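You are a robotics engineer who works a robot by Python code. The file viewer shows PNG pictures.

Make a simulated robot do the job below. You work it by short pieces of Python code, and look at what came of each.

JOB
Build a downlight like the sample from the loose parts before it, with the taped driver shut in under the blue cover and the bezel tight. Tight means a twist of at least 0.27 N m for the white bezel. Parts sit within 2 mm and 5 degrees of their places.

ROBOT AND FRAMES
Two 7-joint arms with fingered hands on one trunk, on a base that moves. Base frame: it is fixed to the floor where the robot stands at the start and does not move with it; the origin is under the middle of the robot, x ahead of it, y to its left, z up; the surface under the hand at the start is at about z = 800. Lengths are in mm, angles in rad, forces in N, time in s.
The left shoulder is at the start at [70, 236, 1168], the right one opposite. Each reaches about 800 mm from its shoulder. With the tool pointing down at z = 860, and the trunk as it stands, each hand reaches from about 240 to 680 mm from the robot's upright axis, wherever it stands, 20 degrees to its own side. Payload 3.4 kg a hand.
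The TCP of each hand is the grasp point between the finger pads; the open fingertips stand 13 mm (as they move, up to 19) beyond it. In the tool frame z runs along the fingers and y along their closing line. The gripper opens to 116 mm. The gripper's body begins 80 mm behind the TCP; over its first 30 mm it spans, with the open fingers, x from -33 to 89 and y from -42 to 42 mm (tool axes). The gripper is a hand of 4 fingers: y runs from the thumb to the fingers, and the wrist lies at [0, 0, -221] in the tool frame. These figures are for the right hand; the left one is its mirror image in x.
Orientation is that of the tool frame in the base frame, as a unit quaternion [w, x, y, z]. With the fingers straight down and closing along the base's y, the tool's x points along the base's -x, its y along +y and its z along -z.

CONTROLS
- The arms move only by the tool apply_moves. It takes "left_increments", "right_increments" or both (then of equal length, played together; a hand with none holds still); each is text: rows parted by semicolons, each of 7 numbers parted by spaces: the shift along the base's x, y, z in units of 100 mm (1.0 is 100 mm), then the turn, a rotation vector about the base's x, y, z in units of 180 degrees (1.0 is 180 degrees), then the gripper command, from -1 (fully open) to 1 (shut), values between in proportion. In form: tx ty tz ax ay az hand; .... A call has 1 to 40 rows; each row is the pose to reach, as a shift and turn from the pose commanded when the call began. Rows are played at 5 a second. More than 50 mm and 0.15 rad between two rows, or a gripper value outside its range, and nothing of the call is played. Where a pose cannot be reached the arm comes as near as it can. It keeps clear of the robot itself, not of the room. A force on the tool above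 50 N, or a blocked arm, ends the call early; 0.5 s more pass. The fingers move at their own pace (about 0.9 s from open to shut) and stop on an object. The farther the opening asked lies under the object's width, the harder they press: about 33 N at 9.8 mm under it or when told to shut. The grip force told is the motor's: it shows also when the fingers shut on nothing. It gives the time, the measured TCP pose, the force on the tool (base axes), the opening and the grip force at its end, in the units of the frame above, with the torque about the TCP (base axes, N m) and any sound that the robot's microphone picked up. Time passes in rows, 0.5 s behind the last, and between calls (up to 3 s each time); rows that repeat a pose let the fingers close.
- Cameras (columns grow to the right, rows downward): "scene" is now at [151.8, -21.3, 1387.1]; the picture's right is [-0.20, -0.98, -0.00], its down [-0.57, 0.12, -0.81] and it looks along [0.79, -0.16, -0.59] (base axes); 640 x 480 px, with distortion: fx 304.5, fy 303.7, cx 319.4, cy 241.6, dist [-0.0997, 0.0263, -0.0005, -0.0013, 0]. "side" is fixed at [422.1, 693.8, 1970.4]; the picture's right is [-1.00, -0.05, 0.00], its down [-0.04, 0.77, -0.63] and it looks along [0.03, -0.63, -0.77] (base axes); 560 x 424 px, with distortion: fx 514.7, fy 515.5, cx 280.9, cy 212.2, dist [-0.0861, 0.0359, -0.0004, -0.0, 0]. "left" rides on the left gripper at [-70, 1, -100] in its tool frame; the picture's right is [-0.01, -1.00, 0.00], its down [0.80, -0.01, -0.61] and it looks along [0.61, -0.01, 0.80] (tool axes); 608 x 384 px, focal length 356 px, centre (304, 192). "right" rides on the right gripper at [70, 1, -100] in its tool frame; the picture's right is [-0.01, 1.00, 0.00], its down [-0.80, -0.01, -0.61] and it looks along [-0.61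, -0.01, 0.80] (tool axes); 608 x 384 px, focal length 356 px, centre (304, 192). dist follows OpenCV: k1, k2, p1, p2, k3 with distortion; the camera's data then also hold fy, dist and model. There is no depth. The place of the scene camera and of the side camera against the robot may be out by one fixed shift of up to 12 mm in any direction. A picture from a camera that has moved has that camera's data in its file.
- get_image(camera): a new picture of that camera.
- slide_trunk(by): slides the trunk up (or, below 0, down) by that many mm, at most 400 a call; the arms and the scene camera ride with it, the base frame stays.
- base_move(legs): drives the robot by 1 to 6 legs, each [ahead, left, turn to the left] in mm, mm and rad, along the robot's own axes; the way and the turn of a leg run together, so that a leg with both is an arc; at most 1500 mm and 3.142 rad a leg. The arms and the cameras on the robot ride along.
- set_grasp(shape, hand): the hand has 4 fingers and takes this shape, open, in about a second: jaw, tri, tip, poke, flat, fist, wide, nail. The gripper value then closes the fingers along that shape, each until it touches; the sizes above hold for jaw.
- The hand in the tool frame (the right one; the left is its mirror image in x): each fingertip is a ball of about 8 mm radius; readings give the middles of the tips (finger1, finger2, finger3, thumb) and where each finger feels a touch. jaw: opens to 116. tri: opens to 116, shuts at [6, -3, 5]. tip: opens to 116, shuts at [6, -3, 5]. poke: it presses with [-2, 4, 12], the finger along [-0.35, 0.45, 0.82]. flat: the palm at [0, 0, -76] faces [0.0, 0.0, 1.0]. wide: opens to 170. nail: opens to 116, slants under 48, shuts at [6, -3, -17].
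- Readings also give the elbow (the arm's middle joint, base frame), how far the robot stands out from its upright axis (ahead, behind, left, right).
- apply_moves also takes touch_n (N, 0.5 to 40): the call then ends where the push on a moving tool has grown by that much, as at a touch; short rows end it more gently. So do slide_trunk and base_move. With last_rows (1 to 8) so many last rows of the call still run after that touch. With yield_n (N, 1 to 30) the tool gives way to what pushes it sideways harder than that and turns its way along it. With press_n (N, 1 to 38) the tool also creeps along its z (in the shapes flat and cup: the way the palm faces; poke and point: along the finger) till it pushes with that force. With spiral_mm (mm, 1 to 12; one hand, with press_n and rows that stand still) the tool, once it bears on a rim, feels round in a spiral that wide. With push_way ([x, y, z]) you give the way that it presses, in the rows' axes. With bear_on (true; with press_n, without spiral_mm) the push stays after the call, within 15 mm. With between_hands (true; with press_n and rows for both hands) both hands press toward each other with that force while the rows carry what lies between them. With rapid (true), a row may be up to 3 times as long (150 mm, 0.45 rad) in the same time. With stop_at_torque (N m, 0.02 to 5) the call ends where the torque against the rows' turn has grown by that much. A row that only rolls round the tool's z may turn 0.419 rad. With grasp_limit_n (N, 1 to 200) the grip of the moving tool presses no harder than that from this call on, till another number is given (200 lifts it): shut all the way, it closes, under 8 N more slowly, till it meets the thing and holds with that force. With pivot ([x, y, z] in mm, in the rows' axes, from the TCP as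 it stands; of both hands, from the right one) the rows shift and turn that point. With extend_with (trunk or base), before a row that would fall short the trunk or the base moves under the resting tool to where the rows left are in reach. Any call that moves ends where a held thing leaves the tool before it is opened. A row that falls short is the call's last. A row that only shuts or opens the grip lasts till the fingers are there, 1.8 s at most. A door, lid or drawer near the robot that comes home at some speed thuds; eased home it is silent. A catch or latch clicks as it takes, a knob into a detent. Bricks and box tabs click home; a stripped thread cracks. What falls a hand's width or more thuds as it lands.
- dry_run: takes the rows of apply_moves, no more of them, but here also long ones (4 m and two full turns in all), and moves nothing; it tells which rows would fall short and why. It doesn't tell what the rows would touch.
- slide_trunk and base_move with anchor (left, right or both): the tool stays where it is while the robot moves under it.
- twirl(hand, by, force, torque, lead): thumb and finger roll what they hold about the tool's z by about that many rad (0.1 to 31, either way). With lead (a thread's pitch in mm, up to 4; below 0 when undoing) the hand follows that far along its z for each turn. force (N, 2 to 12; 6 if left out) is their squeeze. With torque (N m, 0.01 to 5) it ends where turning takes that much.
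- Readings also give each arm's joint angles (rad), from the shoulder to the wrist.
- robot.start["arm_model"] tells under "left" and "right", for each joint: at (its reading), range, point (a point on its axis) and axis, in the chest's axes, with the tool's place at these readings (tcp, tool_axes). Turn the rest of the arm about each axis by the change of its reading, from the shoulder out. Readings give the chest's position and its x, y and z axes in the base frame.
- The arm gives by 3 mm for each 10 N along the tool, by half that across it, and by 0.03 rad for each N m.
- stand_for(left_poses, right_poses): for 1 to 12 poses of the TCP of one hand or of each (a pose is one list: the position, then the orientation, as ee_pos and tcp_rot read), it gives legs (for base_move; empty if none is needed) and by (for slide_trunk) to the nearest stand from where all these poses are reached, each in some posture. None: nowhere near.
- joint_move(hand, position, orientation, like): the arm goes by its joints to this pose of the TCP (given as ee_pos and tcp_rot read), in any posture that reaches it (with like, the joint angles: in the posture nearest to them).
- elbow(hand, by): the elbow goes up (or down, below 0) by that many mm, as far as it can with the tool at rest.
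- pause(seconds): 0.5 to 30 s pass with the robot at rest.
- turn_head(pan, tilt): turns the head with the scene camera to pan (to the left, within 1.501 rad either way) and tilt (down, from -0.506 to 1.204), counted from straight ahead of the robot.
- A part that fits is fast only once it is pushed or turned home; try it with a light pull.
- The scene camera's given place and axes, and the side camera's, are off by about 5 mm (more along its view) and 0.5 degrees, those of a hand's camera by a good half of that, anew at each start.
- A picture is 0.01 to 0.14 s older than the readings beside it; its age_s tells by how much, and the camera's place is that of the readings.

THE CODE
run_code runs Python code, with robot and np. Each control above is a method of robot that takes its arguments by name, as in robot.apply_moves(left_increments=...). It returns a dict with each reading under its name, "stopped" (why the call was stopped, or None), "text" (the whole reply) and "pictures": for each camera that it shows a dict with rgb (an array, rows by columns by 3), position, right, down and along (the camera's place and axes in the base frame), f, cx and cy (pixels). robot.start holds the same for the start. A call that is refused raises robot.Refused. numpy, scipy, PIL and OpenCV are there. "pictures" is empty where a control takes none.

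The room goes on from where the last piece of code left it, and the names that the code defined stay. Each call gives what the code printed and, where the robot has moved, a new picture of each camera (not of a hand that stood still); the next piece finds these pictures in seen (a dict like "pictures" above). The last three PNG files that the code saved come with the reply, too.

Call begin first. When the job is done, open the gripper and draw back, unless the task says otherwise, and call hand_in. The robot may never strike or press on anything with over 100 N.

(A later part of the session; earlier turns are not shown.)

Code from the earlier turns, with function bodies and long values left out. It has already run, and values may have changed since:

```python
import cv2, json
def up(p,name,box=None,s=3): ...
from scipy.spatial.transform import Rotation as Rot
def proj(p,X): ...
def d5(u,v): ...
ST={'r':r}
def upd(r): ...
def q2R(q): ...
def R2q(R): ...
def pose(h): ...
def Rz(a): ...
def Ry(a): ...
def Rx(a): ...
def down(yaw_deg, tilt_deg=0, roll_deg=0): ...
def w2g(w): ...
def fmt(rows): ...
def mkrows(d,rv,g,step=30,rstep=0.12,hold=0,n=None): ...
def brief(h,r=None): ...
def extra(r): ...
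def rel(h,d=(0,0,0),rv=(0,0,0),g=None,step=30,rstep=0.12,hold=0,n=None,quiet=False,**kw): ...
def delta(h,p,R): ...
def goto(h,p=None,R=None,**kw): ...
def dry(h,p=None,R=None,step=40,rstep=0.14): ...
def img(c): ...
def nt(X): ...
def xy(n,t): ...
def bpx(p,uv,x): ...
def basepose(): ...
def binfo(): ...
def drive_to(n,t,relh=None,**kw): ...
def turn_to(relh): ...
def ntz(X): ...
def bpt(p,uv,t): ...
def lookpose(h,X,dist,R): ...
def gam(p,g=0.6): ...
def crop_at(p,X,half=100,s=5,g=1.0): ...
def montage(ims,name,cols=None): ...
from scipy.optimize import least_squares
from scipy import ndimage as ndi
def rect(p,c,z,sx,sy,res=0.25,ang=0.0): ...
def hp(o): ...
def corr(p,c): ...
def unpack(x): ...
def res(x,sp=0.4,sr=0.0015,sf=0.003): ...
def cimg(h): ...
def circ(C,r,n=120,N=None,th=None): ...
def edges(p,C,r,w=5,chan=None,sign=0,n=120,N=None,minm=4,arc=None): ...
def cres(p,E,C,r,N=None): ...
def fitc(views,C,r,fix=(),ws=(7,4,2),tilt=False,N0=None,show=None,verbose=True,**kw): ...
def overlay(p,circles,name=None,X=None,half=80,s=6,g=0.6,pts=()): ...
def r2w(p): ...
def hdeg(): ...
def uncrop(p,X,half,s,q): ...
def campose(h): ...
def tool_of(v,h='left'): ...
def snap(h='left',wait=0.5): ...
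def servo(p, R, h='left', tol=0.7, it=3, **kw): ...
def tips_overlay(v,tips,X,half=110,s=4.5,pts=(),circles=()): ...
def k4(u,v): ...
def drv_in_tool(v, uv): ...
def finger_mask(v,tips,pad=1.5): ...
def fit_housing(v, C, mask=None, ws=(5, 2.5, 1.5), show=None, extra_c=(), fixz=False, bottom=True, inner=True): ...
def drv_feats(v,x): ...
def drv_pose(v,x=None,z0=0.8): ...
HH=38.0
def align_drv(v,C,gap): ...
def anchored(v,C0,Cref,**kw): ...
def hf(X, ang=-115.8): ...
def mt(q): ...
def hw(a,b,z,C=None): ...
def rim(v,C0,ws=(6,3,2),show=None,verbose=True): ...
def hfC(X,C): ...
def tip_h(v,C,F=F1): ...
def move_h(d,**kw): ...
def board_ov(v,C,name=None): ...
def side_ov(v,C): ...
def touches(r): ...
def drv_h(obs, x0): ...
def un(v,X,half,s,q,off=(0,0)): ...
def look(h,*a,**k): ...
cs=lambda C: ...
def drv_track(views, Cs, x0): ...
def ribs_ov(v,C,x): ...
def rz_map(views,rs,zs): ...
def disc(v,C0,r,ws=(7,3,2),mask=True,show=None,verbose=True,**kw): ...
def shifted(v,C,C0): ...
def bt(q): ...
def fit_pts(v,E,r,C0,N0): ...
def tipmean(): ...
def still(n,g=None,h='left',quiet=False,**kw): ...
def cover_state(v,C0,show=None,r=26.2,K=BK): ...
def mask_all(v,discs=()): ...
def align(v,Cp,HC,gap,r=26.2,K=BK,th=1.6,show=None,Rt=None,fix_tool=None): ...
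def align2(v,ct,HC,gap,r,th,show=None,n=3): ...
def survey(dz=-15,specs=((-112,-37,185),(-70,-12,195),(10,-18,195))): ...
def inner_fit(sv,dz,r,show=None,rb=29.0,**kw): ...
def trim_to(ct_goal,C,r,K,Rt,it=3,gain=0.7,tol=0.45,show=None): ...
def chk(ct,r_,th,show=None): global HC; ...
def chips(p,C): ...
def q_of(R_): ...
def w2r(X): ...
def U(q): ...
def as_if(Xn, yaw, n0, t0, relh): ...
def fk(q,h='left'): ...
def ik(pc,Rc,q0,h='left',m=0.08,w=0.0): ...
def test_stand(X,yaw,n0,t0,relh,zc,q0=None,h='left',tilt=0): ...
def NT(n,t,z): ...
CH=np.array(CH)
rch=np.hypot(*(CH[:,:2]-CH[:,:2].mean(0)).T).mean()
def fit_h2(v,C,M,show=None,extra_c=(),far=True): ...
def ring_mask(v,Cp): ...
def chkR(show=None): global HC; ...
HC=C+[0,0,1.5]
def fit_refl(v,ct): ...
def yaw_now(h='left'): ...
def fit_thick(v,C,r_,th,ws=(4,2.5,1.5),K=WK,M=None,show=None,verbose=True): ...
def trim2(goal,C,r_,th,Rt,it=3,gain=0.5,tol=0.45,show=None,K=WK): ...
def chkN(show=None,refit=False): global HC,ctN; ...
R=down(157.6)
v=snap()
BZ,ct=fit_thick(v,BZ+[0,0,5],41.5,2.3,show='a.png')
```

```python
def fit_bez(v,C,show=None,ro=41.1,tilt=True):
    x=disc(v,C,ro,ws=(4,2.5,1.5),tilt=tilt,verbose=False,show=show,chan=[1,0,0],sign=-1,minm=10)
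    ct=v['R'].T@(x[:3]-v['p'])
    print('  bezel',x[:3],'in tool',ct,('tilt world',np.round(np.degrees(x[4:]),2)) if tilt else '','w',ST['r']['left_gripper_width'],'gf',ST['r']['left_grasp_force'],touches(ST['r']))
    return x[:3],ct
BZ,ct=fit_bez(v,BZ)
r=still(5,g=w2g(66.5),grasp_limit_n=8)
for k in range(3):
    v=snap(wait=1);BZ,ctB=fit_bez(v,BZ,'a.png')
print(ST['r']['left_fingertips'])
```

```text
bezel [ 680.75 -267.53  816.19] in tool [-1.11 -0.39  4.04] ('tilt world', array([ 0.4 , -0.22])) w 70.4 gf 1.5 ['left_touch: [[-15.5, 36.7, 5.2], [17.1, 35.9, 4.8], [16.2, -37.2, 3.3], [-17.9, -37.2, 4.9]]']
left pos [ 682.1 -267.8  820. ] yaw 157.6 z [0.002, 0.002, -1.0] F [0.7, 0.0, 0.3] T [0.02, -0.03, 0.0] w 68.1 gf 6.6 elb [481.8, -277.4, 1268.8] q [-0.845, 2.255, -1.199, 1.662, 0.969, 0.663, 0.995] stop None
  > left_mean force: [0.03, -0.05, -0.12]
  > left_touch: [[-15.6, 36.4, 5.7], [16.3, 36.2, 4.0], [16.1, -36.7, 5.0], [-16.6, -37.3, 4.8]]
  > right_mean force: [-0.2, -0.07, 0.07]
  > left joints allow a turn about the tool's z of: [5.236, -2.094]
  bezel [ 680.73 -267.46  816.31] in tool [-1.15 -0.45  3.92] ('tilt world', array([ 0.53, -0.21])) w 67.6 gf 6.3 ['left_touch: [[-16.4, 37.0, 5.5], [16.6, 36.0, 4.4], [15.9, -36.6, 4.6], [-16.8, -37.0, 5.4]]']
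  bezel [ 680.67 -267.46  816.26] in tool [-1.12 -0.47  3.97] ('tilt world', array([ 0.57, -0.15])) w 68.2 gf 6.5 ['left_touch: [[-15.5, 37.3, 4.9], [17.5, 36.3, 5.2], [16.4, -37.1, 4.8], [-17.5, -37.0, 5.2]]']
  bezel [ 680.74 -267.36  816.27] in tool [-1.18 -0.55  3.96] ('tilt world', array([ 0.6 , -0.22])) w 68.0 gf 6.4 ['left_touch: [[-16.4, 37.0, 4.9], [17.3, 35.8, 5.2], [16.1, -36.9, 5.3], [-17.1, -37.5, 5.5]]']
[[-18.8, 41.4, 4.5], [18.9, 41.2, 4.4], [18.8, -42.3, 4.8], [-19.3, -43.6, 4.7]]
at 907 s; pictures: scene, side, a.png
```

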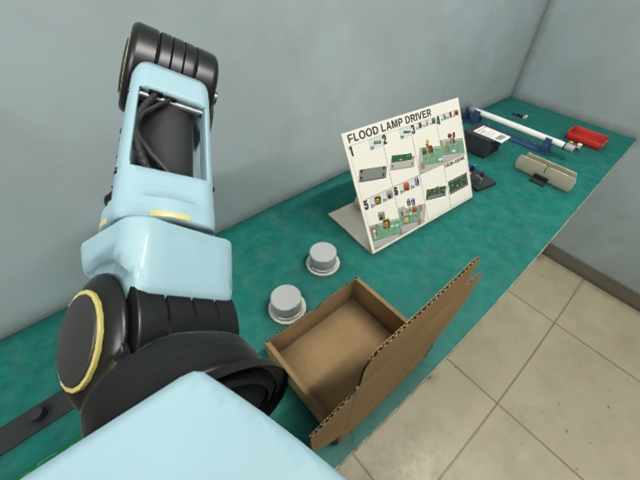

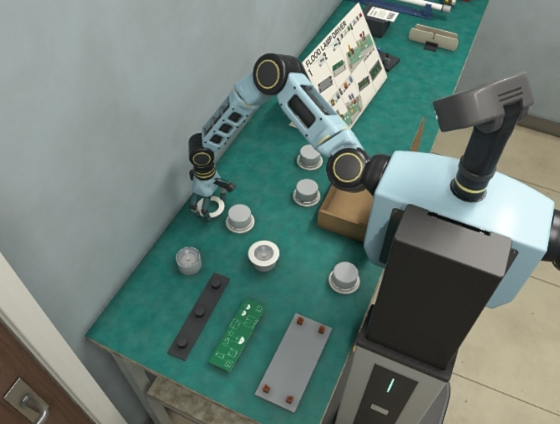

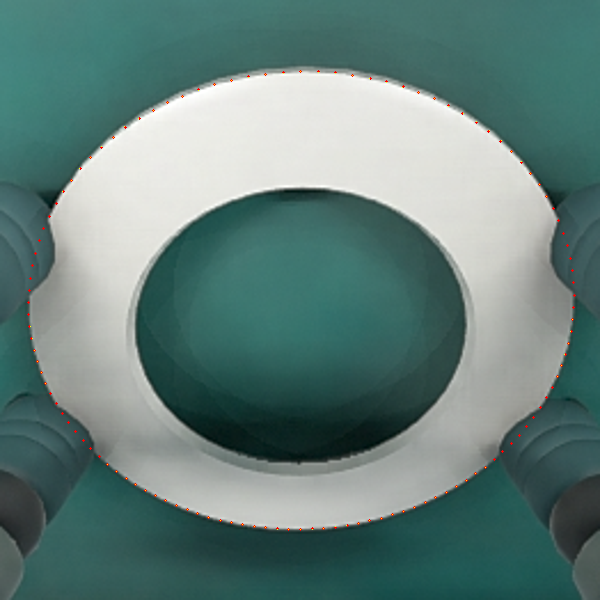

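```python
ctB=np.array([-0.45,-0.5,5.0])
r=rel('left',(0,0,62),step=10,quiet=True)
r=goto('left',np.r_[HC[:2],882],R,step=12,quiet=True)
r=rel('left',(0,0,0),(0,0,np.radians(270-157.6)),rstep=0.1,hold=2)
R=down(270)
v=snap();BZ,ct=fit_bez(v,v['p']+v['R']@ctB,ro=41.5)
overlay(v,[(HC,32),(BZ,41.5)],'a.png',X=HC+[0,0,15],half=150,s=3.3)
```

```text
left pos [712.3 -68.4 881.8] yaw -90.1 z [0.001, 0.001, -1.0] F [-0.4, -0.3, -0.4] T [-0.03, 0.01, 0.0] w 68.1 gf 6.1 elb [519.7, -237.3, 1269.0] q [-0.691, 2.1, -1.815, 1.805, 1.244, 0.965, 2.304] stop None
  > left_mean force: [-0.22, 0.02, -0.29]
  > left_touch: [[-15.4, 36.9, 5.1], [17.3, 34.5, 3.6], [15.9, -36.8, 4.9], [-16.6, -36.6, 4.0]]
  > right_mean force: [-0.33, -0.2, -0.16]
  > left joints allow a turn about the tool's z of: [6.283, -0.698]
  bezel [711.17 -70.12 877.02] in tool [-0.42 -0.51  5.05] ('tilt world', array([-0.26,  0.12])) w 68.1 gf 5.9 ['left_touch: [[-15.9, 37.3, 4.3], [16.6, 36.1, 3.8], [16.0, -37.0, 5.3], [-16.9, -37.0, 5.2]]']
at 918 s; pictures: scene, left, side, a.png
```

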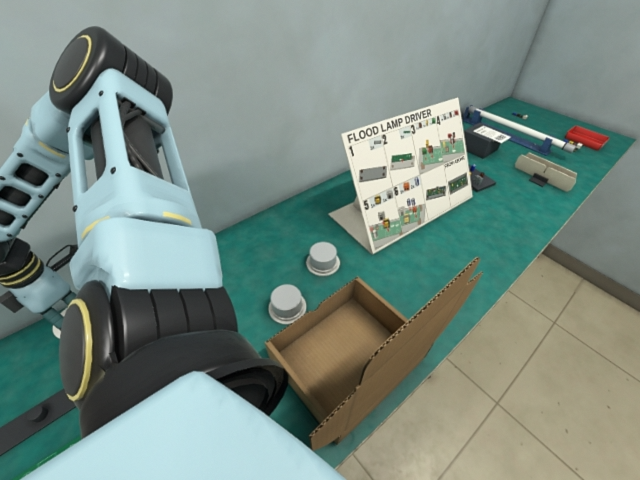

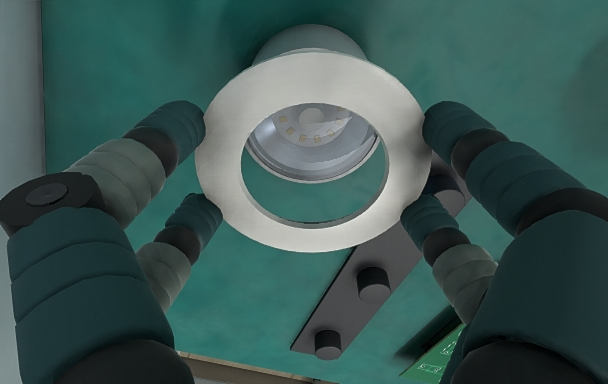

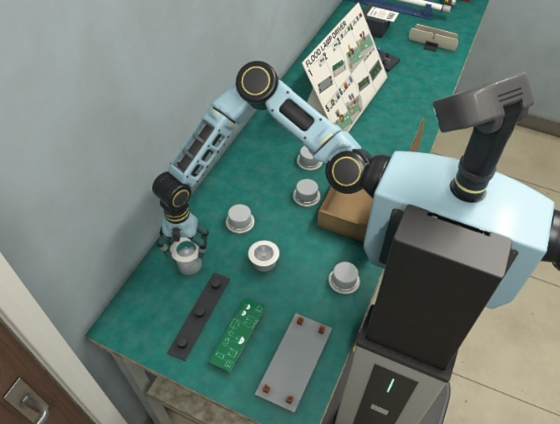

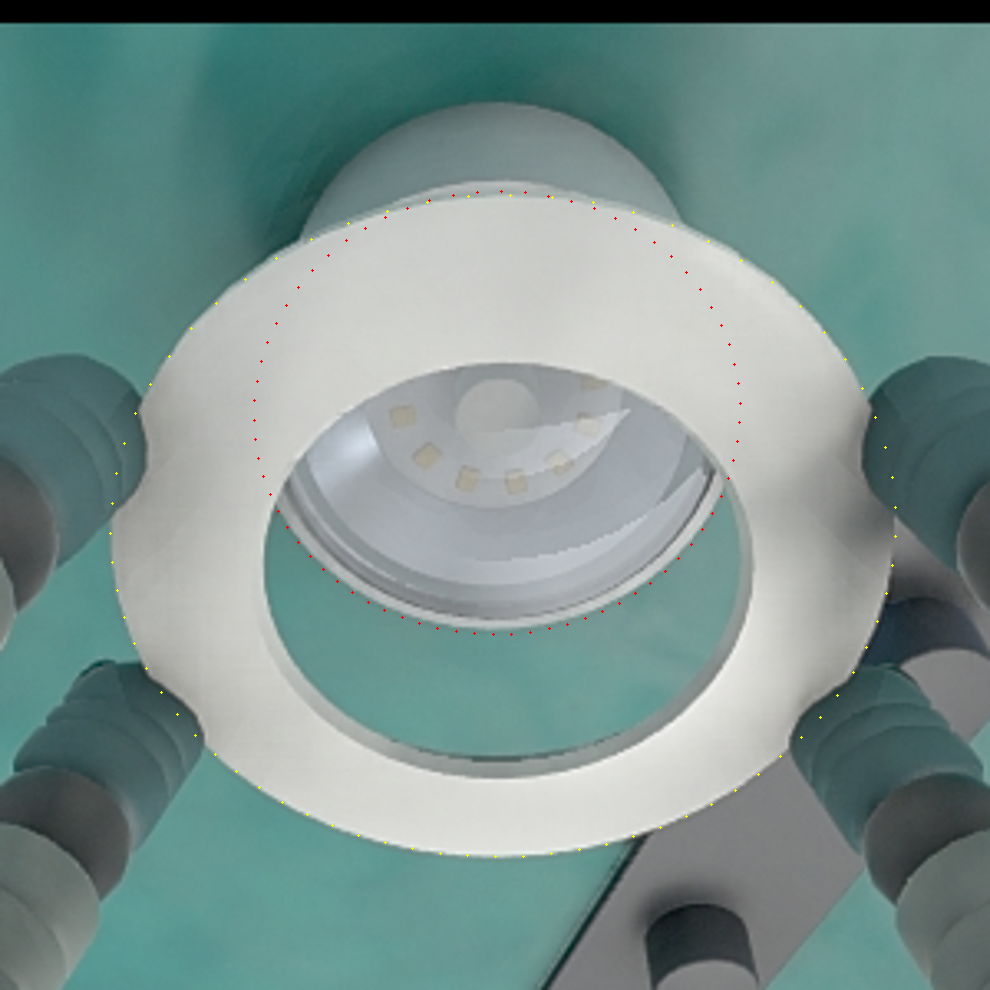

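```python
def bez_mask(v,Cp):
    M=mask_all(v,[(Cp,41.5,2.5),(Cp-[0,0,2],35.5,8)]);H1=np.zeros_like(M);H2=np.zeros_like(M);H3=np.zeros_like(M)
    for H,dz,r_ in((H1,0.5,24.6),(H2,-2.6,24.3),(H3,-10,31.5)):
        cv2.fillConvexPoly(H,cv2.convexHull(np.round(proj(v,circ(Cp+[0,0,dz],r_,60))).astype(np.int32)),1)
    M[(H1&H2&H3)>0]=0
    return M
def chkB(show=None):
    global HC
    v=snap();Cp=v['p']+v['R']@ctB
    HC=fit_h2(v,HC,bez_mask(v,Cp),show,[(Cp,41.5)]);o=v['R'].T@(HC-Cp)
    print('  housing minus bezel (tool):',o,'tilt',np.round(v['R'][:,2],3).tolist(),ST['r']['left_wrist_force'],ST['r']['left_grasp_force']);return v,o
v,o=chkB('a.png')
r=rel('left',v['R']@(o-[0,0,22]),step=5,hold=2,quiet=True)
v,o=chkB()
r=rel('left',v['R']@((o-[0,0,14])*[0.6,0.6,1]),step=3,hold=2,quiet=True)
v,o=chkB('b.png')
```

```text
housing [711.27 -70.78 841.25] [68, 45, 49] 4 med 0.24 inl 0.92
  housing minus bezel (tool): [-0.76  0.02 35.91] tilt [0.001, 0.004, -1.0] [-0.7, -0.3, 0.0] 6.8
housing [711.44 -70.08 841.39] [66, 44, 45] 3 med 0.26 inl 0.92
  housing minus bezel (tool): [ 0.21 -0.47 22.3 ] tilt [0.002, 0.003, -1.0] [0.3, -0.6, -0.3] 6.4
housing [710.28 -71.3  843.53] [4, 46, 42] 3 med 0.21 inl 0.74
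  housing minus bezel (tool): [-1.52 -0.13 11.28] tilt [0.001, 0.003, -1.0] [0.1, -0.8, -0.9] 6.0
at 922 s; pictures: scene, left, side, a.png, b.png
```

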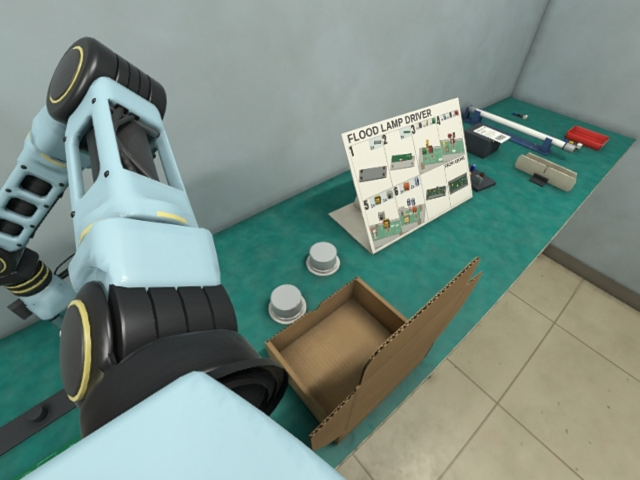

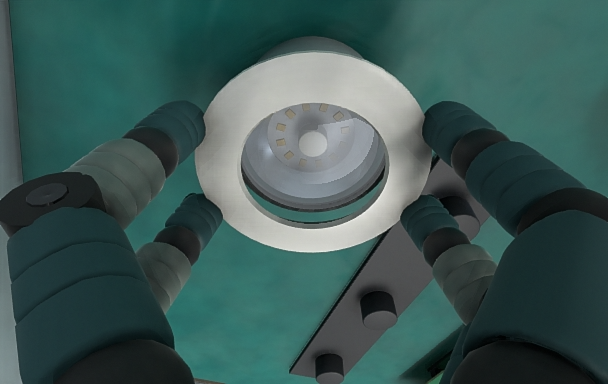

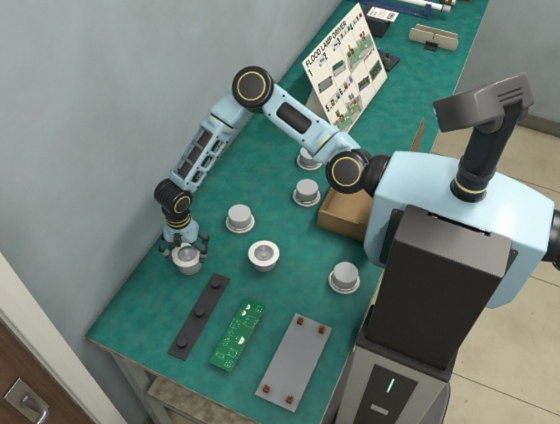

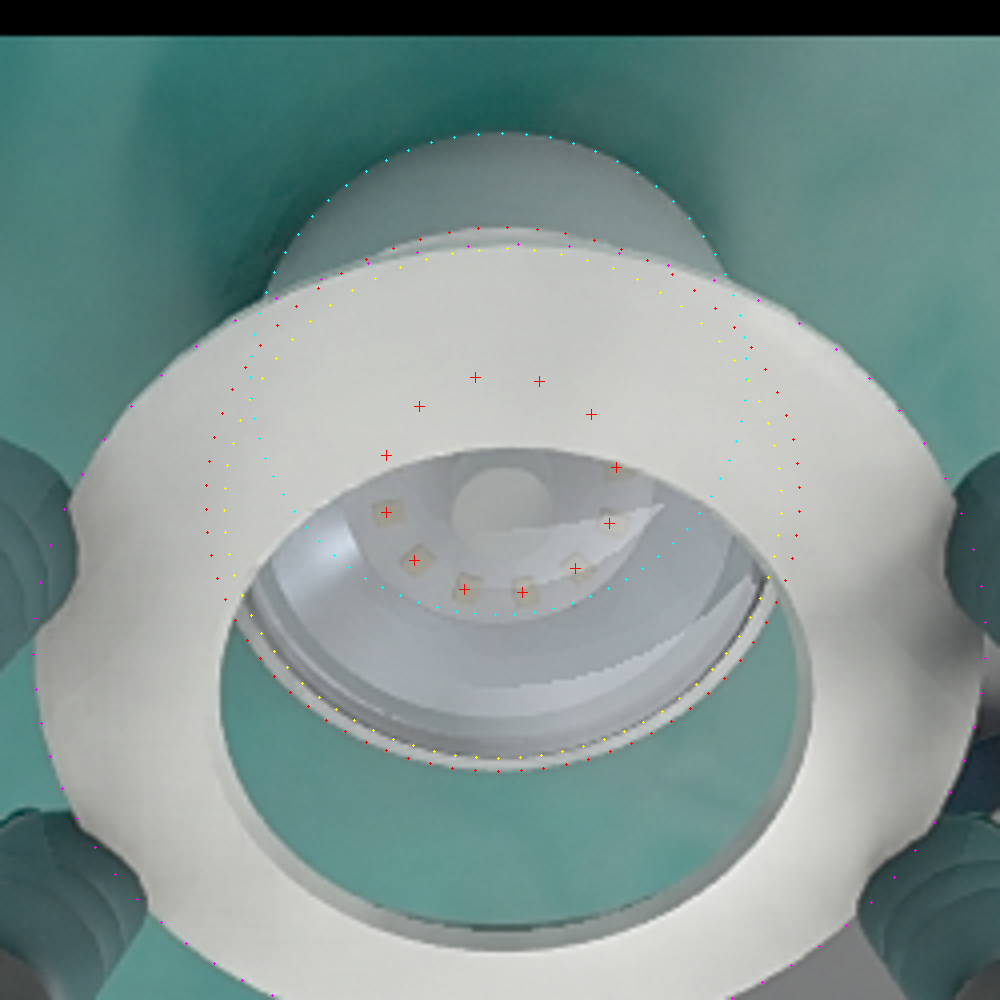

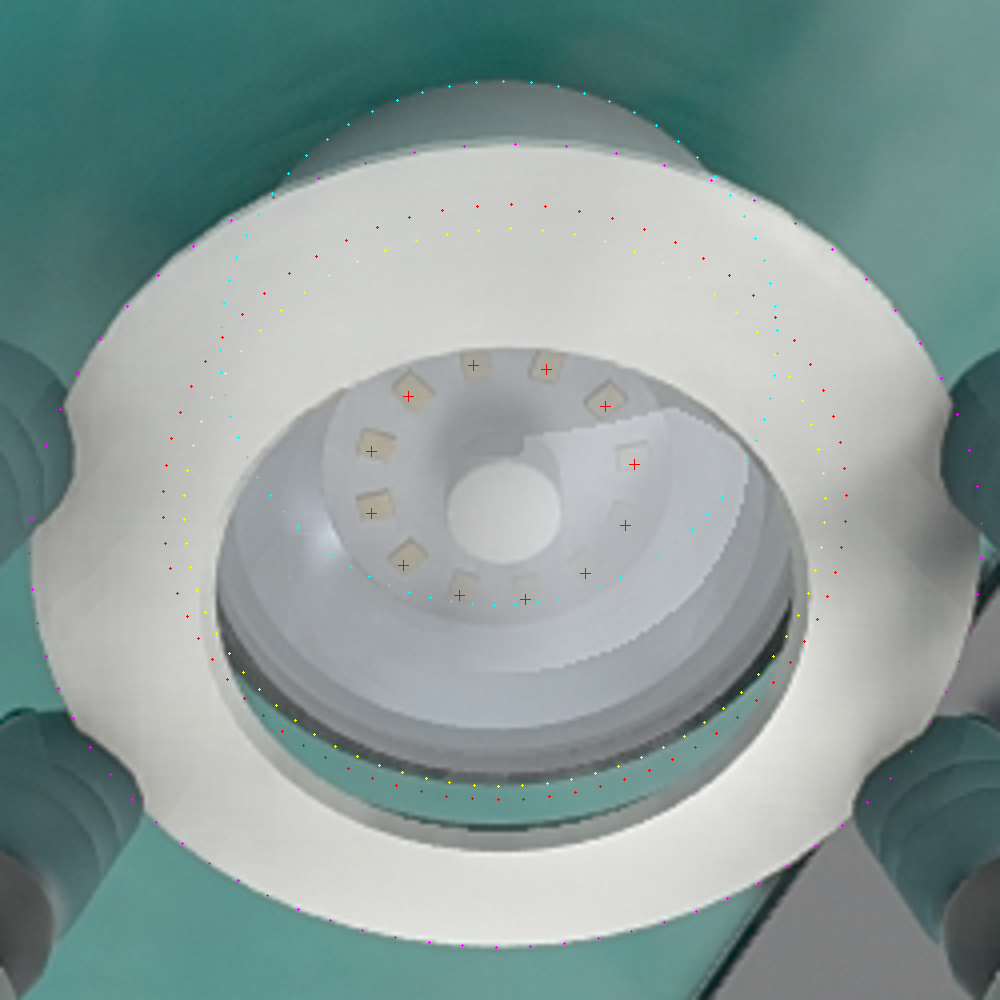

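```python
def fit_h3(v,C,M,show=None,extra_c=(),usechips=True):
    C=np.array(C,float);cam=v['position']
    def near(th):
        d=cam[:2]-C[:2];return (np.cos(th)*d[0]+np.sin(th)*d[1])/np.linalg.norm(d)
    def ok(U): return M[int(np.clip(U[1],0,383)),int(np.clip(U[0],0,607))]==0
    specs=[(0,32.0,dict(chan=[-1,1,0],sign=1,arc=lambda th,U:ok(U) and near(th)<0)),
           (-HH,32.0,dict(chan=[1,-0.3,0],sign=-1,arc=lambda th,U:ok(U) and near(th)>0.65))]
    cc=chips(v,C-[0,0,11]);Md=cv2.dilate(M,np.ones((9,9),np.uint8));cc=np.array([c for c in cc if Md[int(c[1]),int(c[0])]==0 and usechips]).reshape(-1,2)
    for w in (4,2.5,1.5):
        Es=[edges(v,C+[0,0,dz],r,w,minm=1.5,n=180,**kw) for dz,r,kw in specs]
        def f(x):
            o=[cres(v,E,x+[0,0,dz],r) for (dz,r,kw),E in zip(specs,Es) if len(E)>2]
            if len(cc):
                U=proj(v,x+CH);k=np.argmin(np.linalg.norm(U[None]-cc[:,None],axis=2),1);o.append(np.tile((U[k]-cc).ravel(),3))
            return np.concatenate(o)
        s=least_squares(f,C,loss='cauchy',f_scale=0.4);C=s.x
    print('housing',C,[len(E) for E in Es],len(cc),'med %.2f inl %.2f'%(np.median(np.abs(s.fun)),np.mean(np.abs(s.fun)<0.7)))
    if show: overlay(v,[(C+[0,0,dz],r) for dz,r,kw in specs]+list(extra_c),show,X=C-[0,0,4],half=135,s=3.7,pts=C+CH)
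    return C
def chkB(show=None):
    global HC
    v=snap();Cp=v['p']+v['R']@ctB
    HC=fit_h3(v,HC,bez_mask(v,Cp),show,[(Cp,41.5)]);o=v['R'].T@(HC-Cp)
    print('  housing minus bezel (tool):',o,'tilt',np.round(v['R'][:,2],3).tolist(),ST['r']['left_wrist_force'],ST['r']['left_grasp_force']);return v,o
HC=np.array([711.3,-70.3,841.2])
v,o=chkB('a.png')
```

```text
housing [710.34 -70.62 840.27] [51, 42] 3 med 0.08 inl 0.89
  housing minus bezel (tool): [-0.74 -0.07 14.55] tilt [0.001, 0.003, -1.0] [0.0, -0.3, -0.6] 6.2
at 922 s; pictures: scene, side, a.png
```

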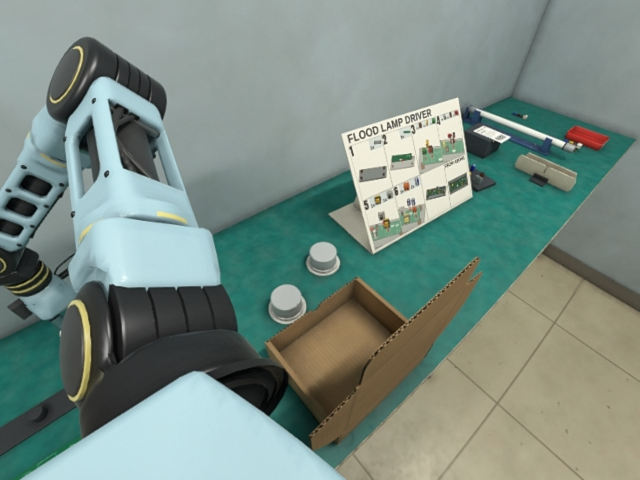

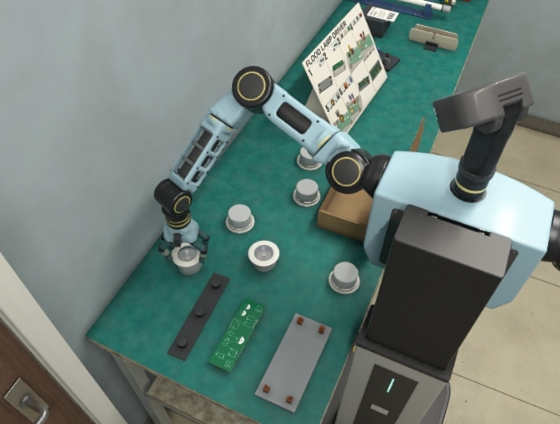

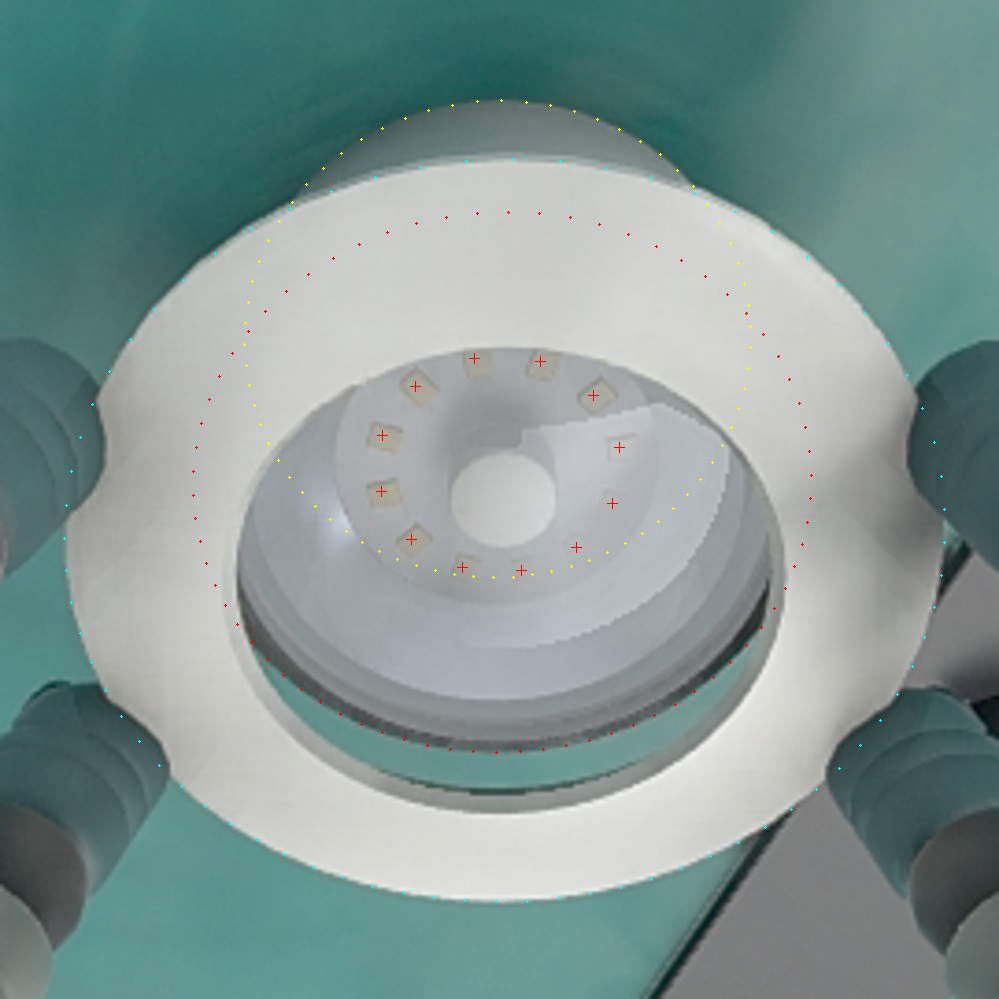

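```python
r=rel('left',v['R']@((o-[0,0,11.8])*[0.7,0.7,1]),step=2,hold=2,quiet=True)
v,o=chkB()
for i in range(4):
    if np.hypot(*o[:2])<0.3: break
    r=rel('left',v['R']@((o-[0,0,11.5])*0.5),n=1,hold=2,quiet=True);v,o=chkB()
r=rel('left',(0,0,-10),step=0.5,touch_n=2.0)
v,o=chkB('a.png');BZ,ct=fit_bez(v,v['p']+v['R']@ctB,ro=41.5)
```

```text
housing [710.99 -70.32 841.18] [29, 34] 5 med 0.22 inl 0.84
  housing minus bezel (tool): [-0.18  0.37 11.58] tilt [-0.0, 0.001, -1.0] [0.3, 0.1, -0.5] 5.9
housing [709.93 -70.41 841.06] [0, 26] 6 med 0.21 inl 0.95
  housing minus bezel (tool): [ 0.4  -0.24  9.69] tilt [0.001, 0.002, -1.0] [-0.5, -0.3, -0.2] 5.9
housing [710.19 -69.58 840.28] [37, 37] 3 med 0.09 inl 0.80
  housing minus bezel (tool): [-0.17  0.55 12.42] tilt [0.001, 0.003, -1.0] [0.4, 0.4, -0.1] 5.8
housing [711.06 -70.44 840.8 ] [0, 30] 5 med 0.17 inl 1.00
  housing minus bezel (tool): [ 0.44 -0.28 10.62] tilt [0.001, 0.003, -1.0] [0.2, 1.0, 0.2] 6.2
housing [711.11 -70.52 840.7 ] [0, 29] 5 med 0.25 inl 0.95
  housing minus bezel (tool): [ 0.47 -0.24 10.72] tilt [0.001, 0.003, -1.0] [0.5, 0.2, -0.2] 6.1
left pos [713.3 -69.4 851.4] yaw -90.2 z [-0.001, 0.001, -1.0] F [0.2, 0.9, 0.1] T [0.04, -0.01, -0.04] w 68.1 gf 6.2 elb [529.2, -232.3, 1257.3] q [-0.668, 2.037, -1.766, 1.772, 1.267, 0.892, 2.295] stop stopped in row 18 (left hand): the force on the tool changed by as much as was asked; the commanded pose now lies on the row's line, as far along as the tool got
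  > left_touch: [[-15.4, 37.0, 4.8], [16.6, 36.1, 4.1], [16.6, -37.3, 4.8], [-16.4, -36.7, 4.7]]
  > left joints allow a turn about the tool's z of: [6.283, -0.698]
  > stopped in row 18 (left hand): the force on the tool changed by as much as was asked; the commanded pose now lies on the row's line, as far along as the tool got
housing [711.47 -70.29 841.18] [0, 27] 7 med 0.19 inl 1.00
  housing minus bezel (tool): [-0.97 -0.46  5.1 ] tilt [0.001, 0.001, -1.0] [-0.5, -0.1, 0.6] 6.2
  bezel [711.89 -69.3  846.29] in tool [-0.42 -0.54  4.99] ('tilt world', array([-0.08,  0.14])) w 68.1 gf 6.2 ['left_touch: [[-16.4, 37.6, 5.2], [16.9, 35.8, 4.3], [15.8, -37.2, 4.0], [-17.1, -36.7, 5.9]]']
at 933 s; pictures: scene, left, side, a.png
```

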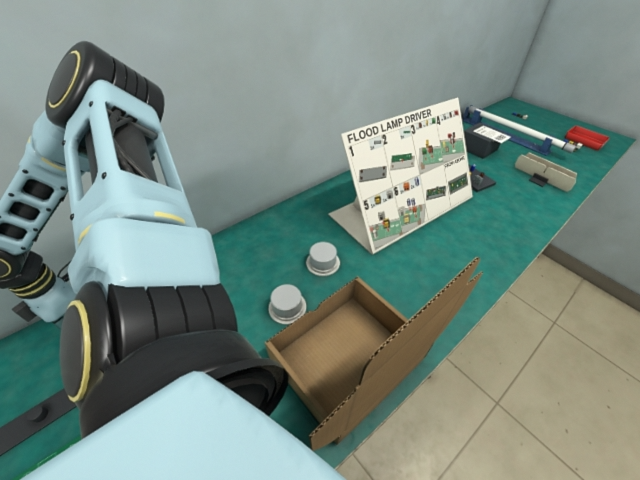

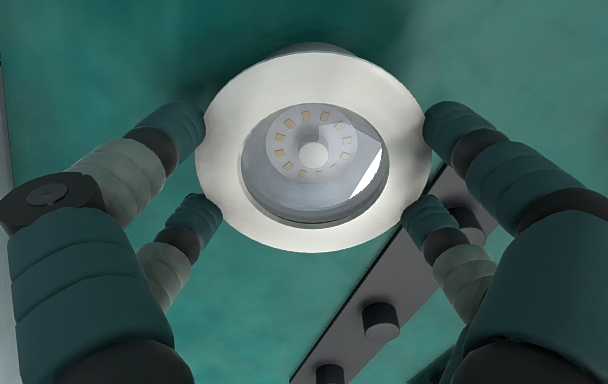

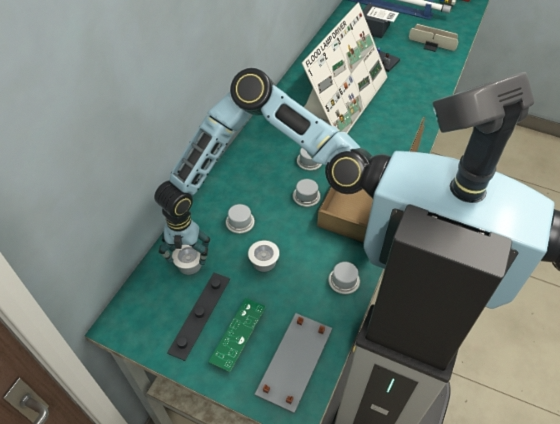

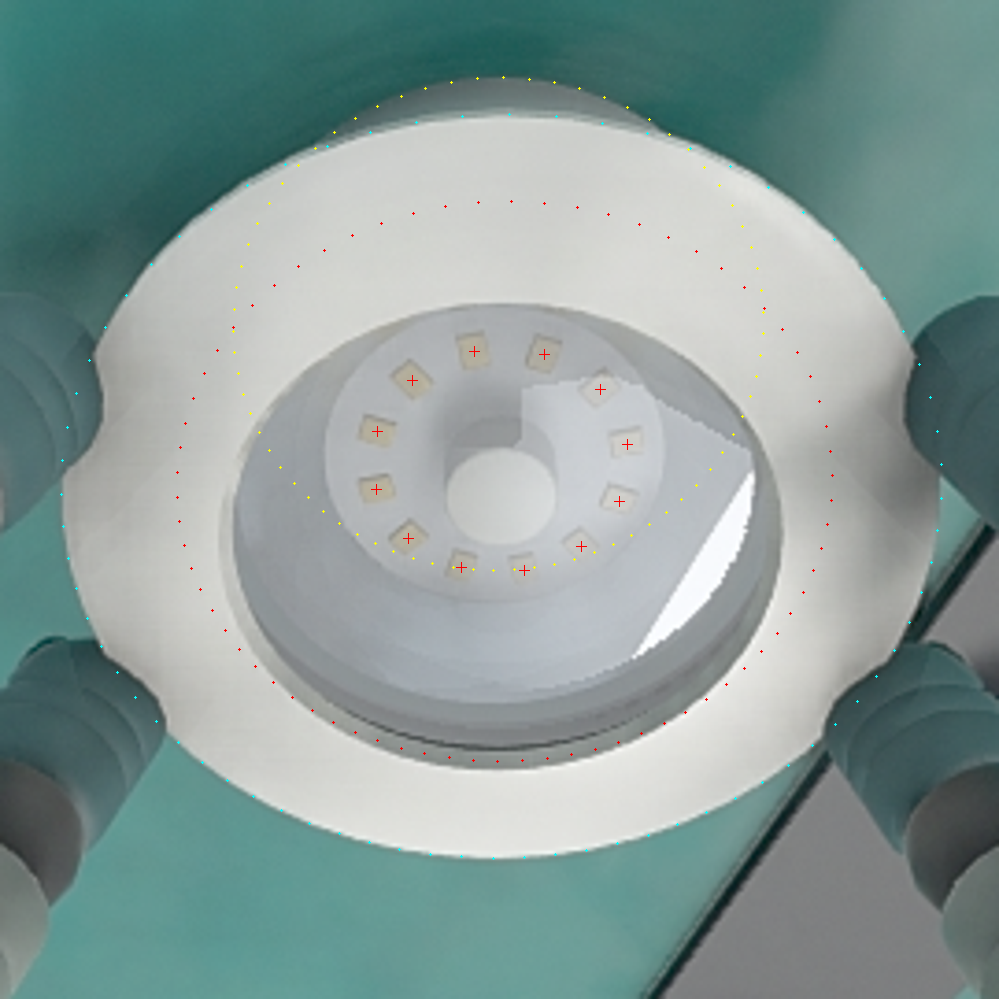

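```python
A0=np.angle(np.mean(np.exp(12j*np.arctan2(CH[:,1]-CH[:,1].mean(),CH[:,0]-CH[:,0].mean()))))/12
def chips2(p,C):
    a=ndi.gaussian_filter(p['rgb'].astype(float),(0.7,0.7,0));m=(a[...,0]+a[...,1])/2-a[...,2]
    m=m-ndi.median_filter(m,21);return m
def lamp_state(v,C,show=None,verbose=True):
    # the ring of chips: its middle and its phase (mod 30 deg), by correlation
    m=chips2(v,C);m=ndi.gaussian_filter(m,1.5);k=np.arange(12)*np.pi/6
    def sc(x):
        U=proj(v,np.c_[x[0]+rch*np.cos(k+x[3]/rch),x[1]+rch*np.sin(k+x[3]/rch),np.full(12,x[2])])
        return -np.sum(np.sqrt(np.clip(ndi.map_coordinates(m,[U[:,1],U[:,0]],order=1),0,None)+0.5))
    from scipy.optimize import minimize
    best=None
    for a in np.arange(0,30,5):
        x0=np.r_[C+[0.12,0,-10.86],np.radians(a)*rch]
        s=minimize(sc,x0,method='Nelder-Mead',options=dict(initial_simplex=x0+np.r_[np.zeros((1,4)),np.eye(4)*0.7],xatol=0.02,fatol=0.002))
        if best is None or s.fun<best.fun: best=s
    x=best.x;ph=(np.degrees(x[3]/rch-A0)+15)%30-15;C=x[:3]-[0.12,0,-10.86]
    if show: overlay(v,[(C,32)],show,X=C,half=135,s=3.7,pts=np.c_[x[0]+rch*np.cos(k+x[3]/rch),x[1]+rch*np.sin(k+x[3]/rch),np.full(12,x[2])])
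    return C,ph
LOG=[]
def state(show=None):
    global HC,BZ
    v=snap();r=ST['r'];C,ph=lamp_state(v,HC,show);HC[:2]=C[:2]
    x=disc(v,np.r_[HC[:2],BZ[2]],41.5,ws=(5,2.5,1.5),tilt=True,verbose=False,chan=[1,0,0],sign=-1,minm=10);BZ=x[:3];ct=v['R'].T@(BZ-v['p'])
    print('yaw %.1f'%(yaw_now()%360),'chips phase %.1f'%ph,'rim',np.round(C,1),'bezel-rim',np.round(BZ-C,2),'bezel z %.1f'%BZ[2],'in tool',np.round(ct,2),'tilt',np.round(np.degrees(x[4:]),1),'F',r.get('left_mean force'),'T',r['left_wrist_torque'],'gf',r['left_grasp_force'],'w',r['left_gripper_width'])
    return v,ct
def twist(deg,ct,press,tq=None,rstep=0.07,hold=0,**kw):
    R_=pose('left')[1];pv=R_@np.array([ct[0],ct[1],0.]);pv[2]=0
    k=dict(pivot=[float(a) for a in pv],**kw)
    if press: k['press_n']=press
    if tq: k['stop_at_torque']=tq
    r=rel('left',(0,0,0),(0,0,-np.radians(deg)),rstep=rstep,hold=hold,quiet=True,**k)
    print(' twist',deg,'->T',r['left_wrist_torque'],'F',r['left_wrist_force'],'z',r['left_ee_pos'][2],[l for l in r['text'].split('\n') if 'sound' in l or 'heard' in l or 'click' in l or 'crack' in l])
    return r
v,ct=state()
for d_ in(20,20):
    r=twist(d_,ct,4,0.15);v,ct=state('a.png')
```

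```text
yaw 269.8 chips phase 0.1 rim [711.5 -69.5 839.9] bezel-rim [0.39 0.24 6.41] bezel z 846.3 in tool [-0.43 -0.54  4.99] tilt [-0.1  0.1] F [0.28, 0.0, 0.16] T [-0.01, 0.02, 0.0] gf 5.9 w 68.1
 twist 20 ->T [-0.02, 0.02, 0.06] F [-2.0, 1.0, 3.5] z 851.4 []
yaw 250.0 chips phase -1.5 rim [710.7 -71.7 839.9] bezel-rim [0.66 0.69 5.61] bezel z 845.5 in tool [-0.41 -0.67  4.25] tilt [0.  0.2] F [-0.99, 0.58, 3.47] T [-0.01, 0.07, 0.05] gf 5.3 w 68.0
 twist 20 ->T [-0.01, -0.01, 0.02] F [0.4, 0.2, 2.8] z 851.2 []
yaw 229.7 chips phase -1.8 rim [711.7 -70.7 840.4] bezel-rim [0.96 0.58 5.24] bezel z 845.7 in tool [-0.43 -0.49  4.18] tilt [-0. -0.] F [0.48, -0.14, 3.54] T [-0.01, -0.03, 0.05] gf 5.8 w 68.0
at 938 s; pictures: scene, left, side, a.png
```

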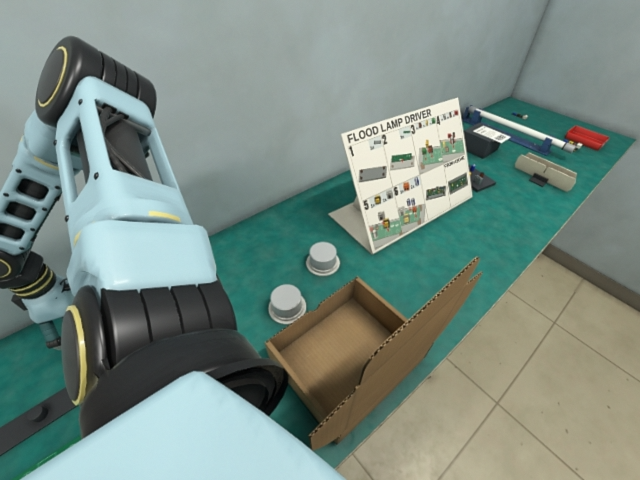

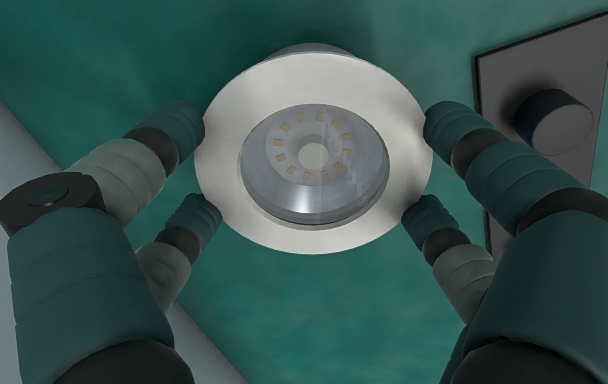

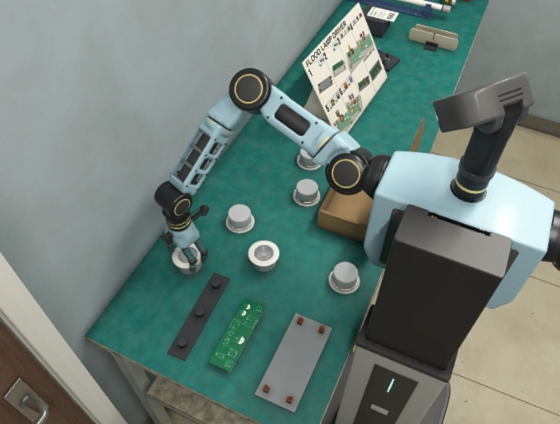

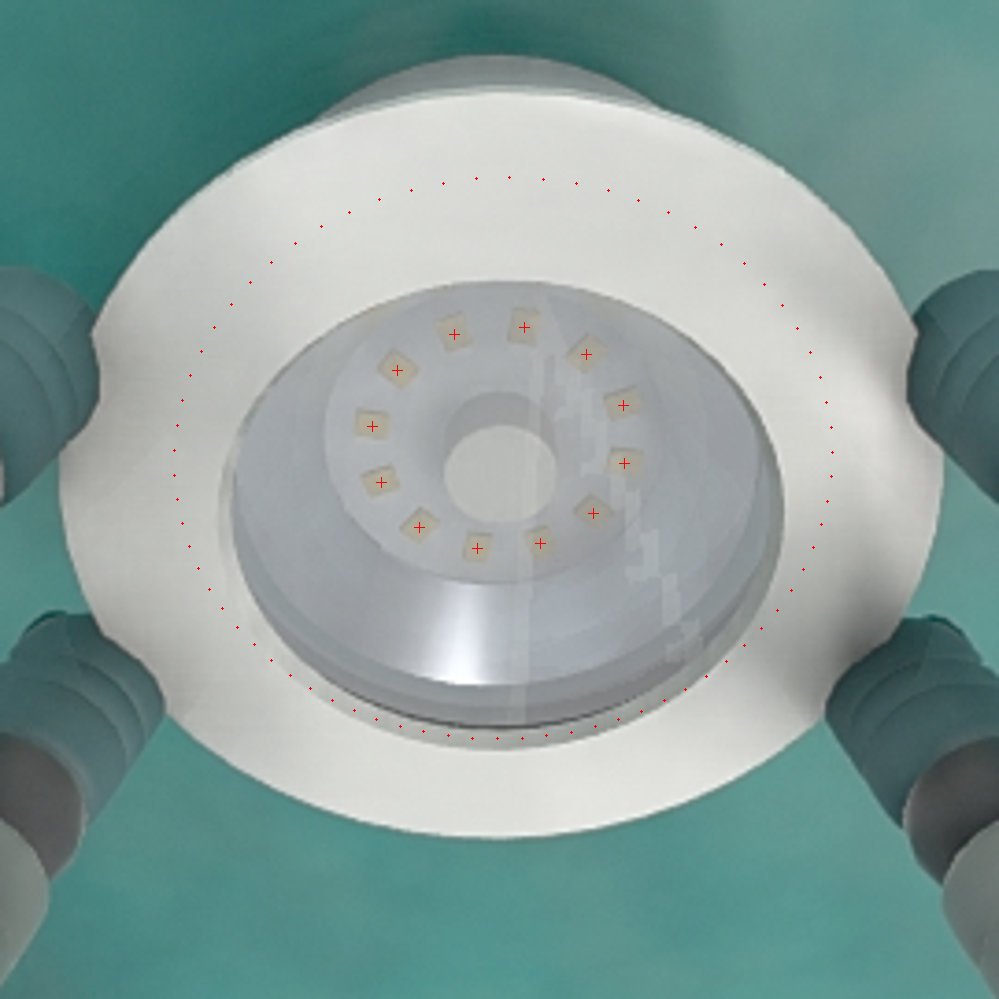

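```python
for d_ in(40,40,40,40):
    r=twist(d_,ct,3.5,0.12);v,ct=state('a.png')
    if r['stopped'] or ct[2]<3.2: break
```

```text
twist 40 ->T [-0.04, 0.01, 0.04] F [-0.1, 0.2, 4.3] z 850.1 []
yaw 189.8 chips phase -2.0 rim [711.4 -71.7 839.9] bezel-rim [1.16 0.05 5.29] bezel z 845.2 in tool [-0.36 -0.35  3.96] tilt [0.1 0. ] F [0.38, -0.14, 3.41] T [0.0, 0.0, 0.05] gf 5.6 w 68.1
 twist 40 ->T [-0.03, 0.03, 0.08] F [-0.1, -1.7, 2.2] z 849.9 []
yaw 149.7 chips phase -2.2 rim [711.1 -70.9 840.1] bezel-rim [ 1.07 -0.34  5.22] bezel z 845.3 in tool [-0.28 -0.36  3.96] tilt [-0.  0.] F [0.37, -1.04, 3.32] T [0.0, 0.02, 0.09] gf 6.4 w 68.1
 twist 40 ->T [-0.01, 0.05, 0.09] F [0.7, -0.2, 2.5] z 848.8 []
yaw 109.8 chips phase -2.9 rim [712.1 -69.8 841. ] bezel-rim [ 0.87 -0.93  4.55] bezel z 845.6 in tool [-0.31 -0.42  3.87] tilt [-0.  0.] F [-0.11, 0.29, 2.37] T [-0.02, -0.03, 0.04] gf 6.4 w 68.5
 twist 40 ->T [-0.01, -0.02, 0.03] F [0.3, -0.4, 2.6] z 848.0 []
yaw 69.8 chips phase -3.3 rim [711.4 -70.1 840.4] bezel-rim [ 0.25 -0.77  4.52] bezel z 844.9 in tool [-0.48 -0.62  2.72] tilt [-0.2 -0.1] F [0.73, -0.22, 3.16] T [-0.02, -0.01, 0.05] gf 5.1 w 68.1
at 950 s; pictures: scene, left, side, a.png
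```

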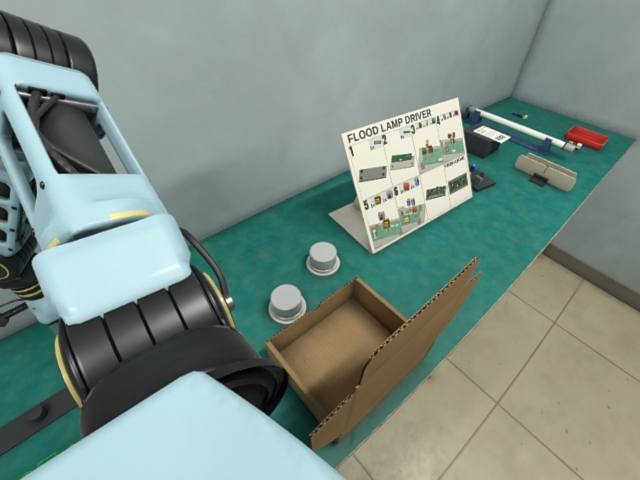

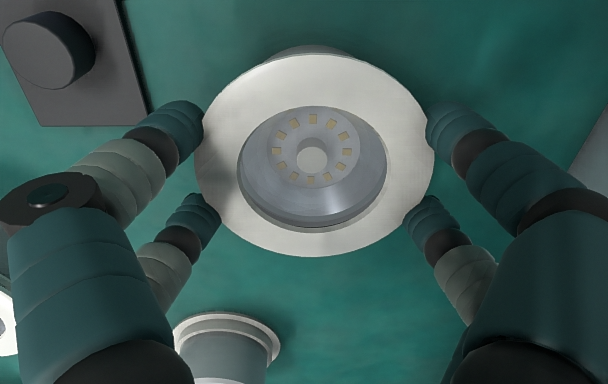

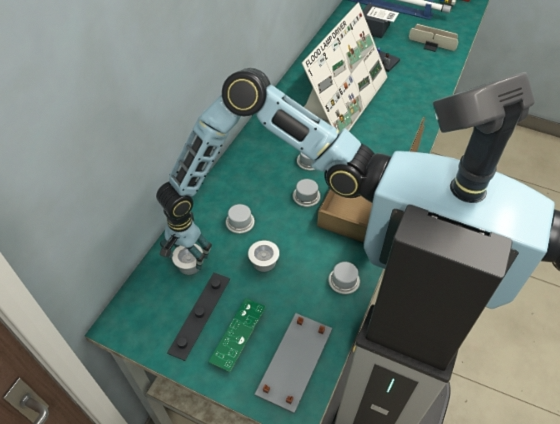

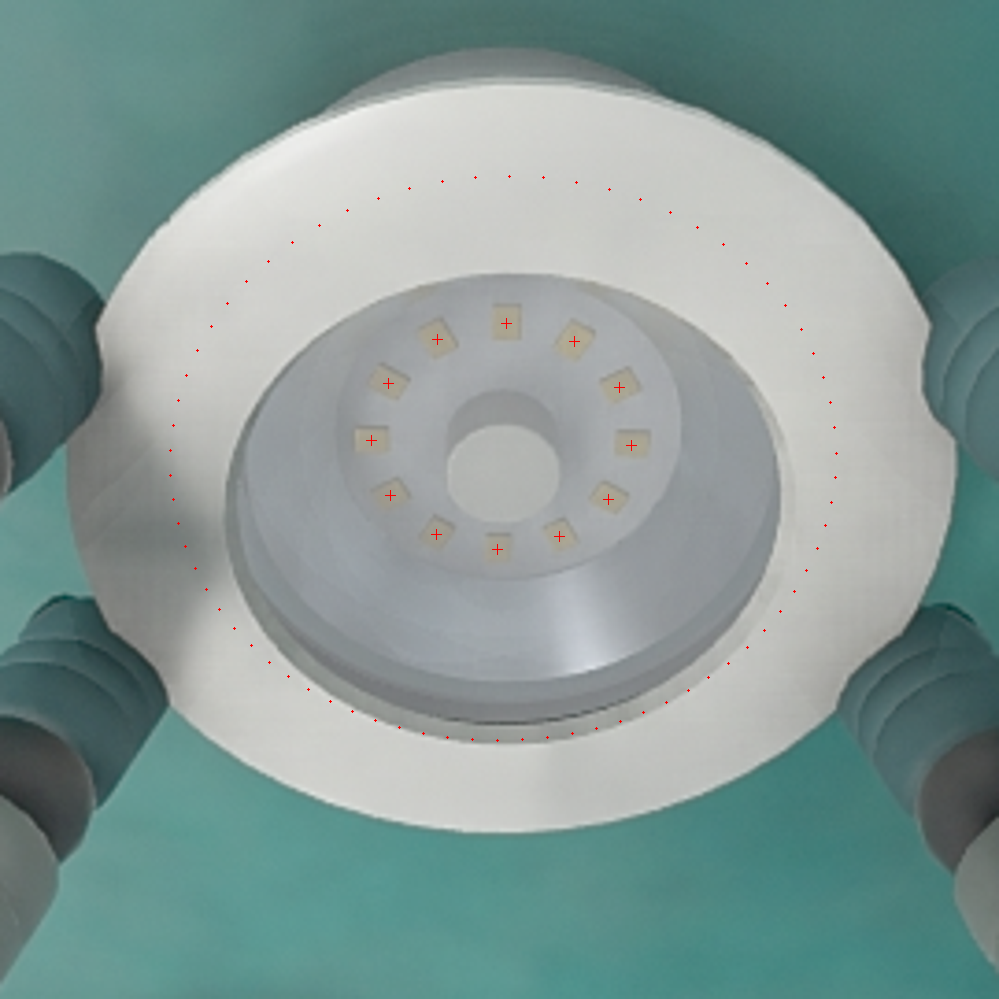

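```python
def regrip_pos(yaw,zt=7.2):
    global BZ
    r=still(3,g=w2g(90),quiet=True,grasp_limit_n=200)
    r=rel('left',(0,0,10),step=4,quiet=True)
    r=rel('left',(0,0,0),(0,0,np.radians(yaw-yaw_now()%360)),rstep=0.2,hold=1,quiet=True)
    Rt=down(yaw)
    for i in range(6):
        v=snap();x=disc(v,BZ,41.5,ws=(6,2.5,1.5),tilt=False,verbose=False,chan=[1,0,0],sign=-1,minm=10);BZ=x[:3]
        ct=v['R'].T@(BZ-v['p']);e=ct-[-0.45,-0.5,zt];rv=Rot.from_matrix(Rt@v['R'].T).as_rotvec();print('  bezel in tool',ct)
        if np.abs(e).max()<0.5 or i==5: break
        big=np.linalg.norm(e)>3
        rel('left',v['R']@e*(1 if big else 0.5),rv*(1 if big else 0.5),step=4,hold=2,quiet=True)
    return v
v=regrip_pos(270,7.2)
v,ct=state('a.png')
```

```text
bezel in tool [ 1.26  0.12 12.65]
  bezel in tool [-0.34 -0.44  6.38]
  bezel in tool [-0.26 -0.46  6.82]
yaw 269.9 chips phase -3.5 rim [710.5 -70.4 839.6] bezel-rim [0.49 0.35 5.04] bezel z 844.7 in tool [-0.29 -0.49  6.85] tilt [-0. -0.] F [-0.05, -0.51, 0.02] T [-0.01, 0.01, -0.02] gf 0.0 w 89.8
at 961 s; pictures: scene, left, side, a.png
```

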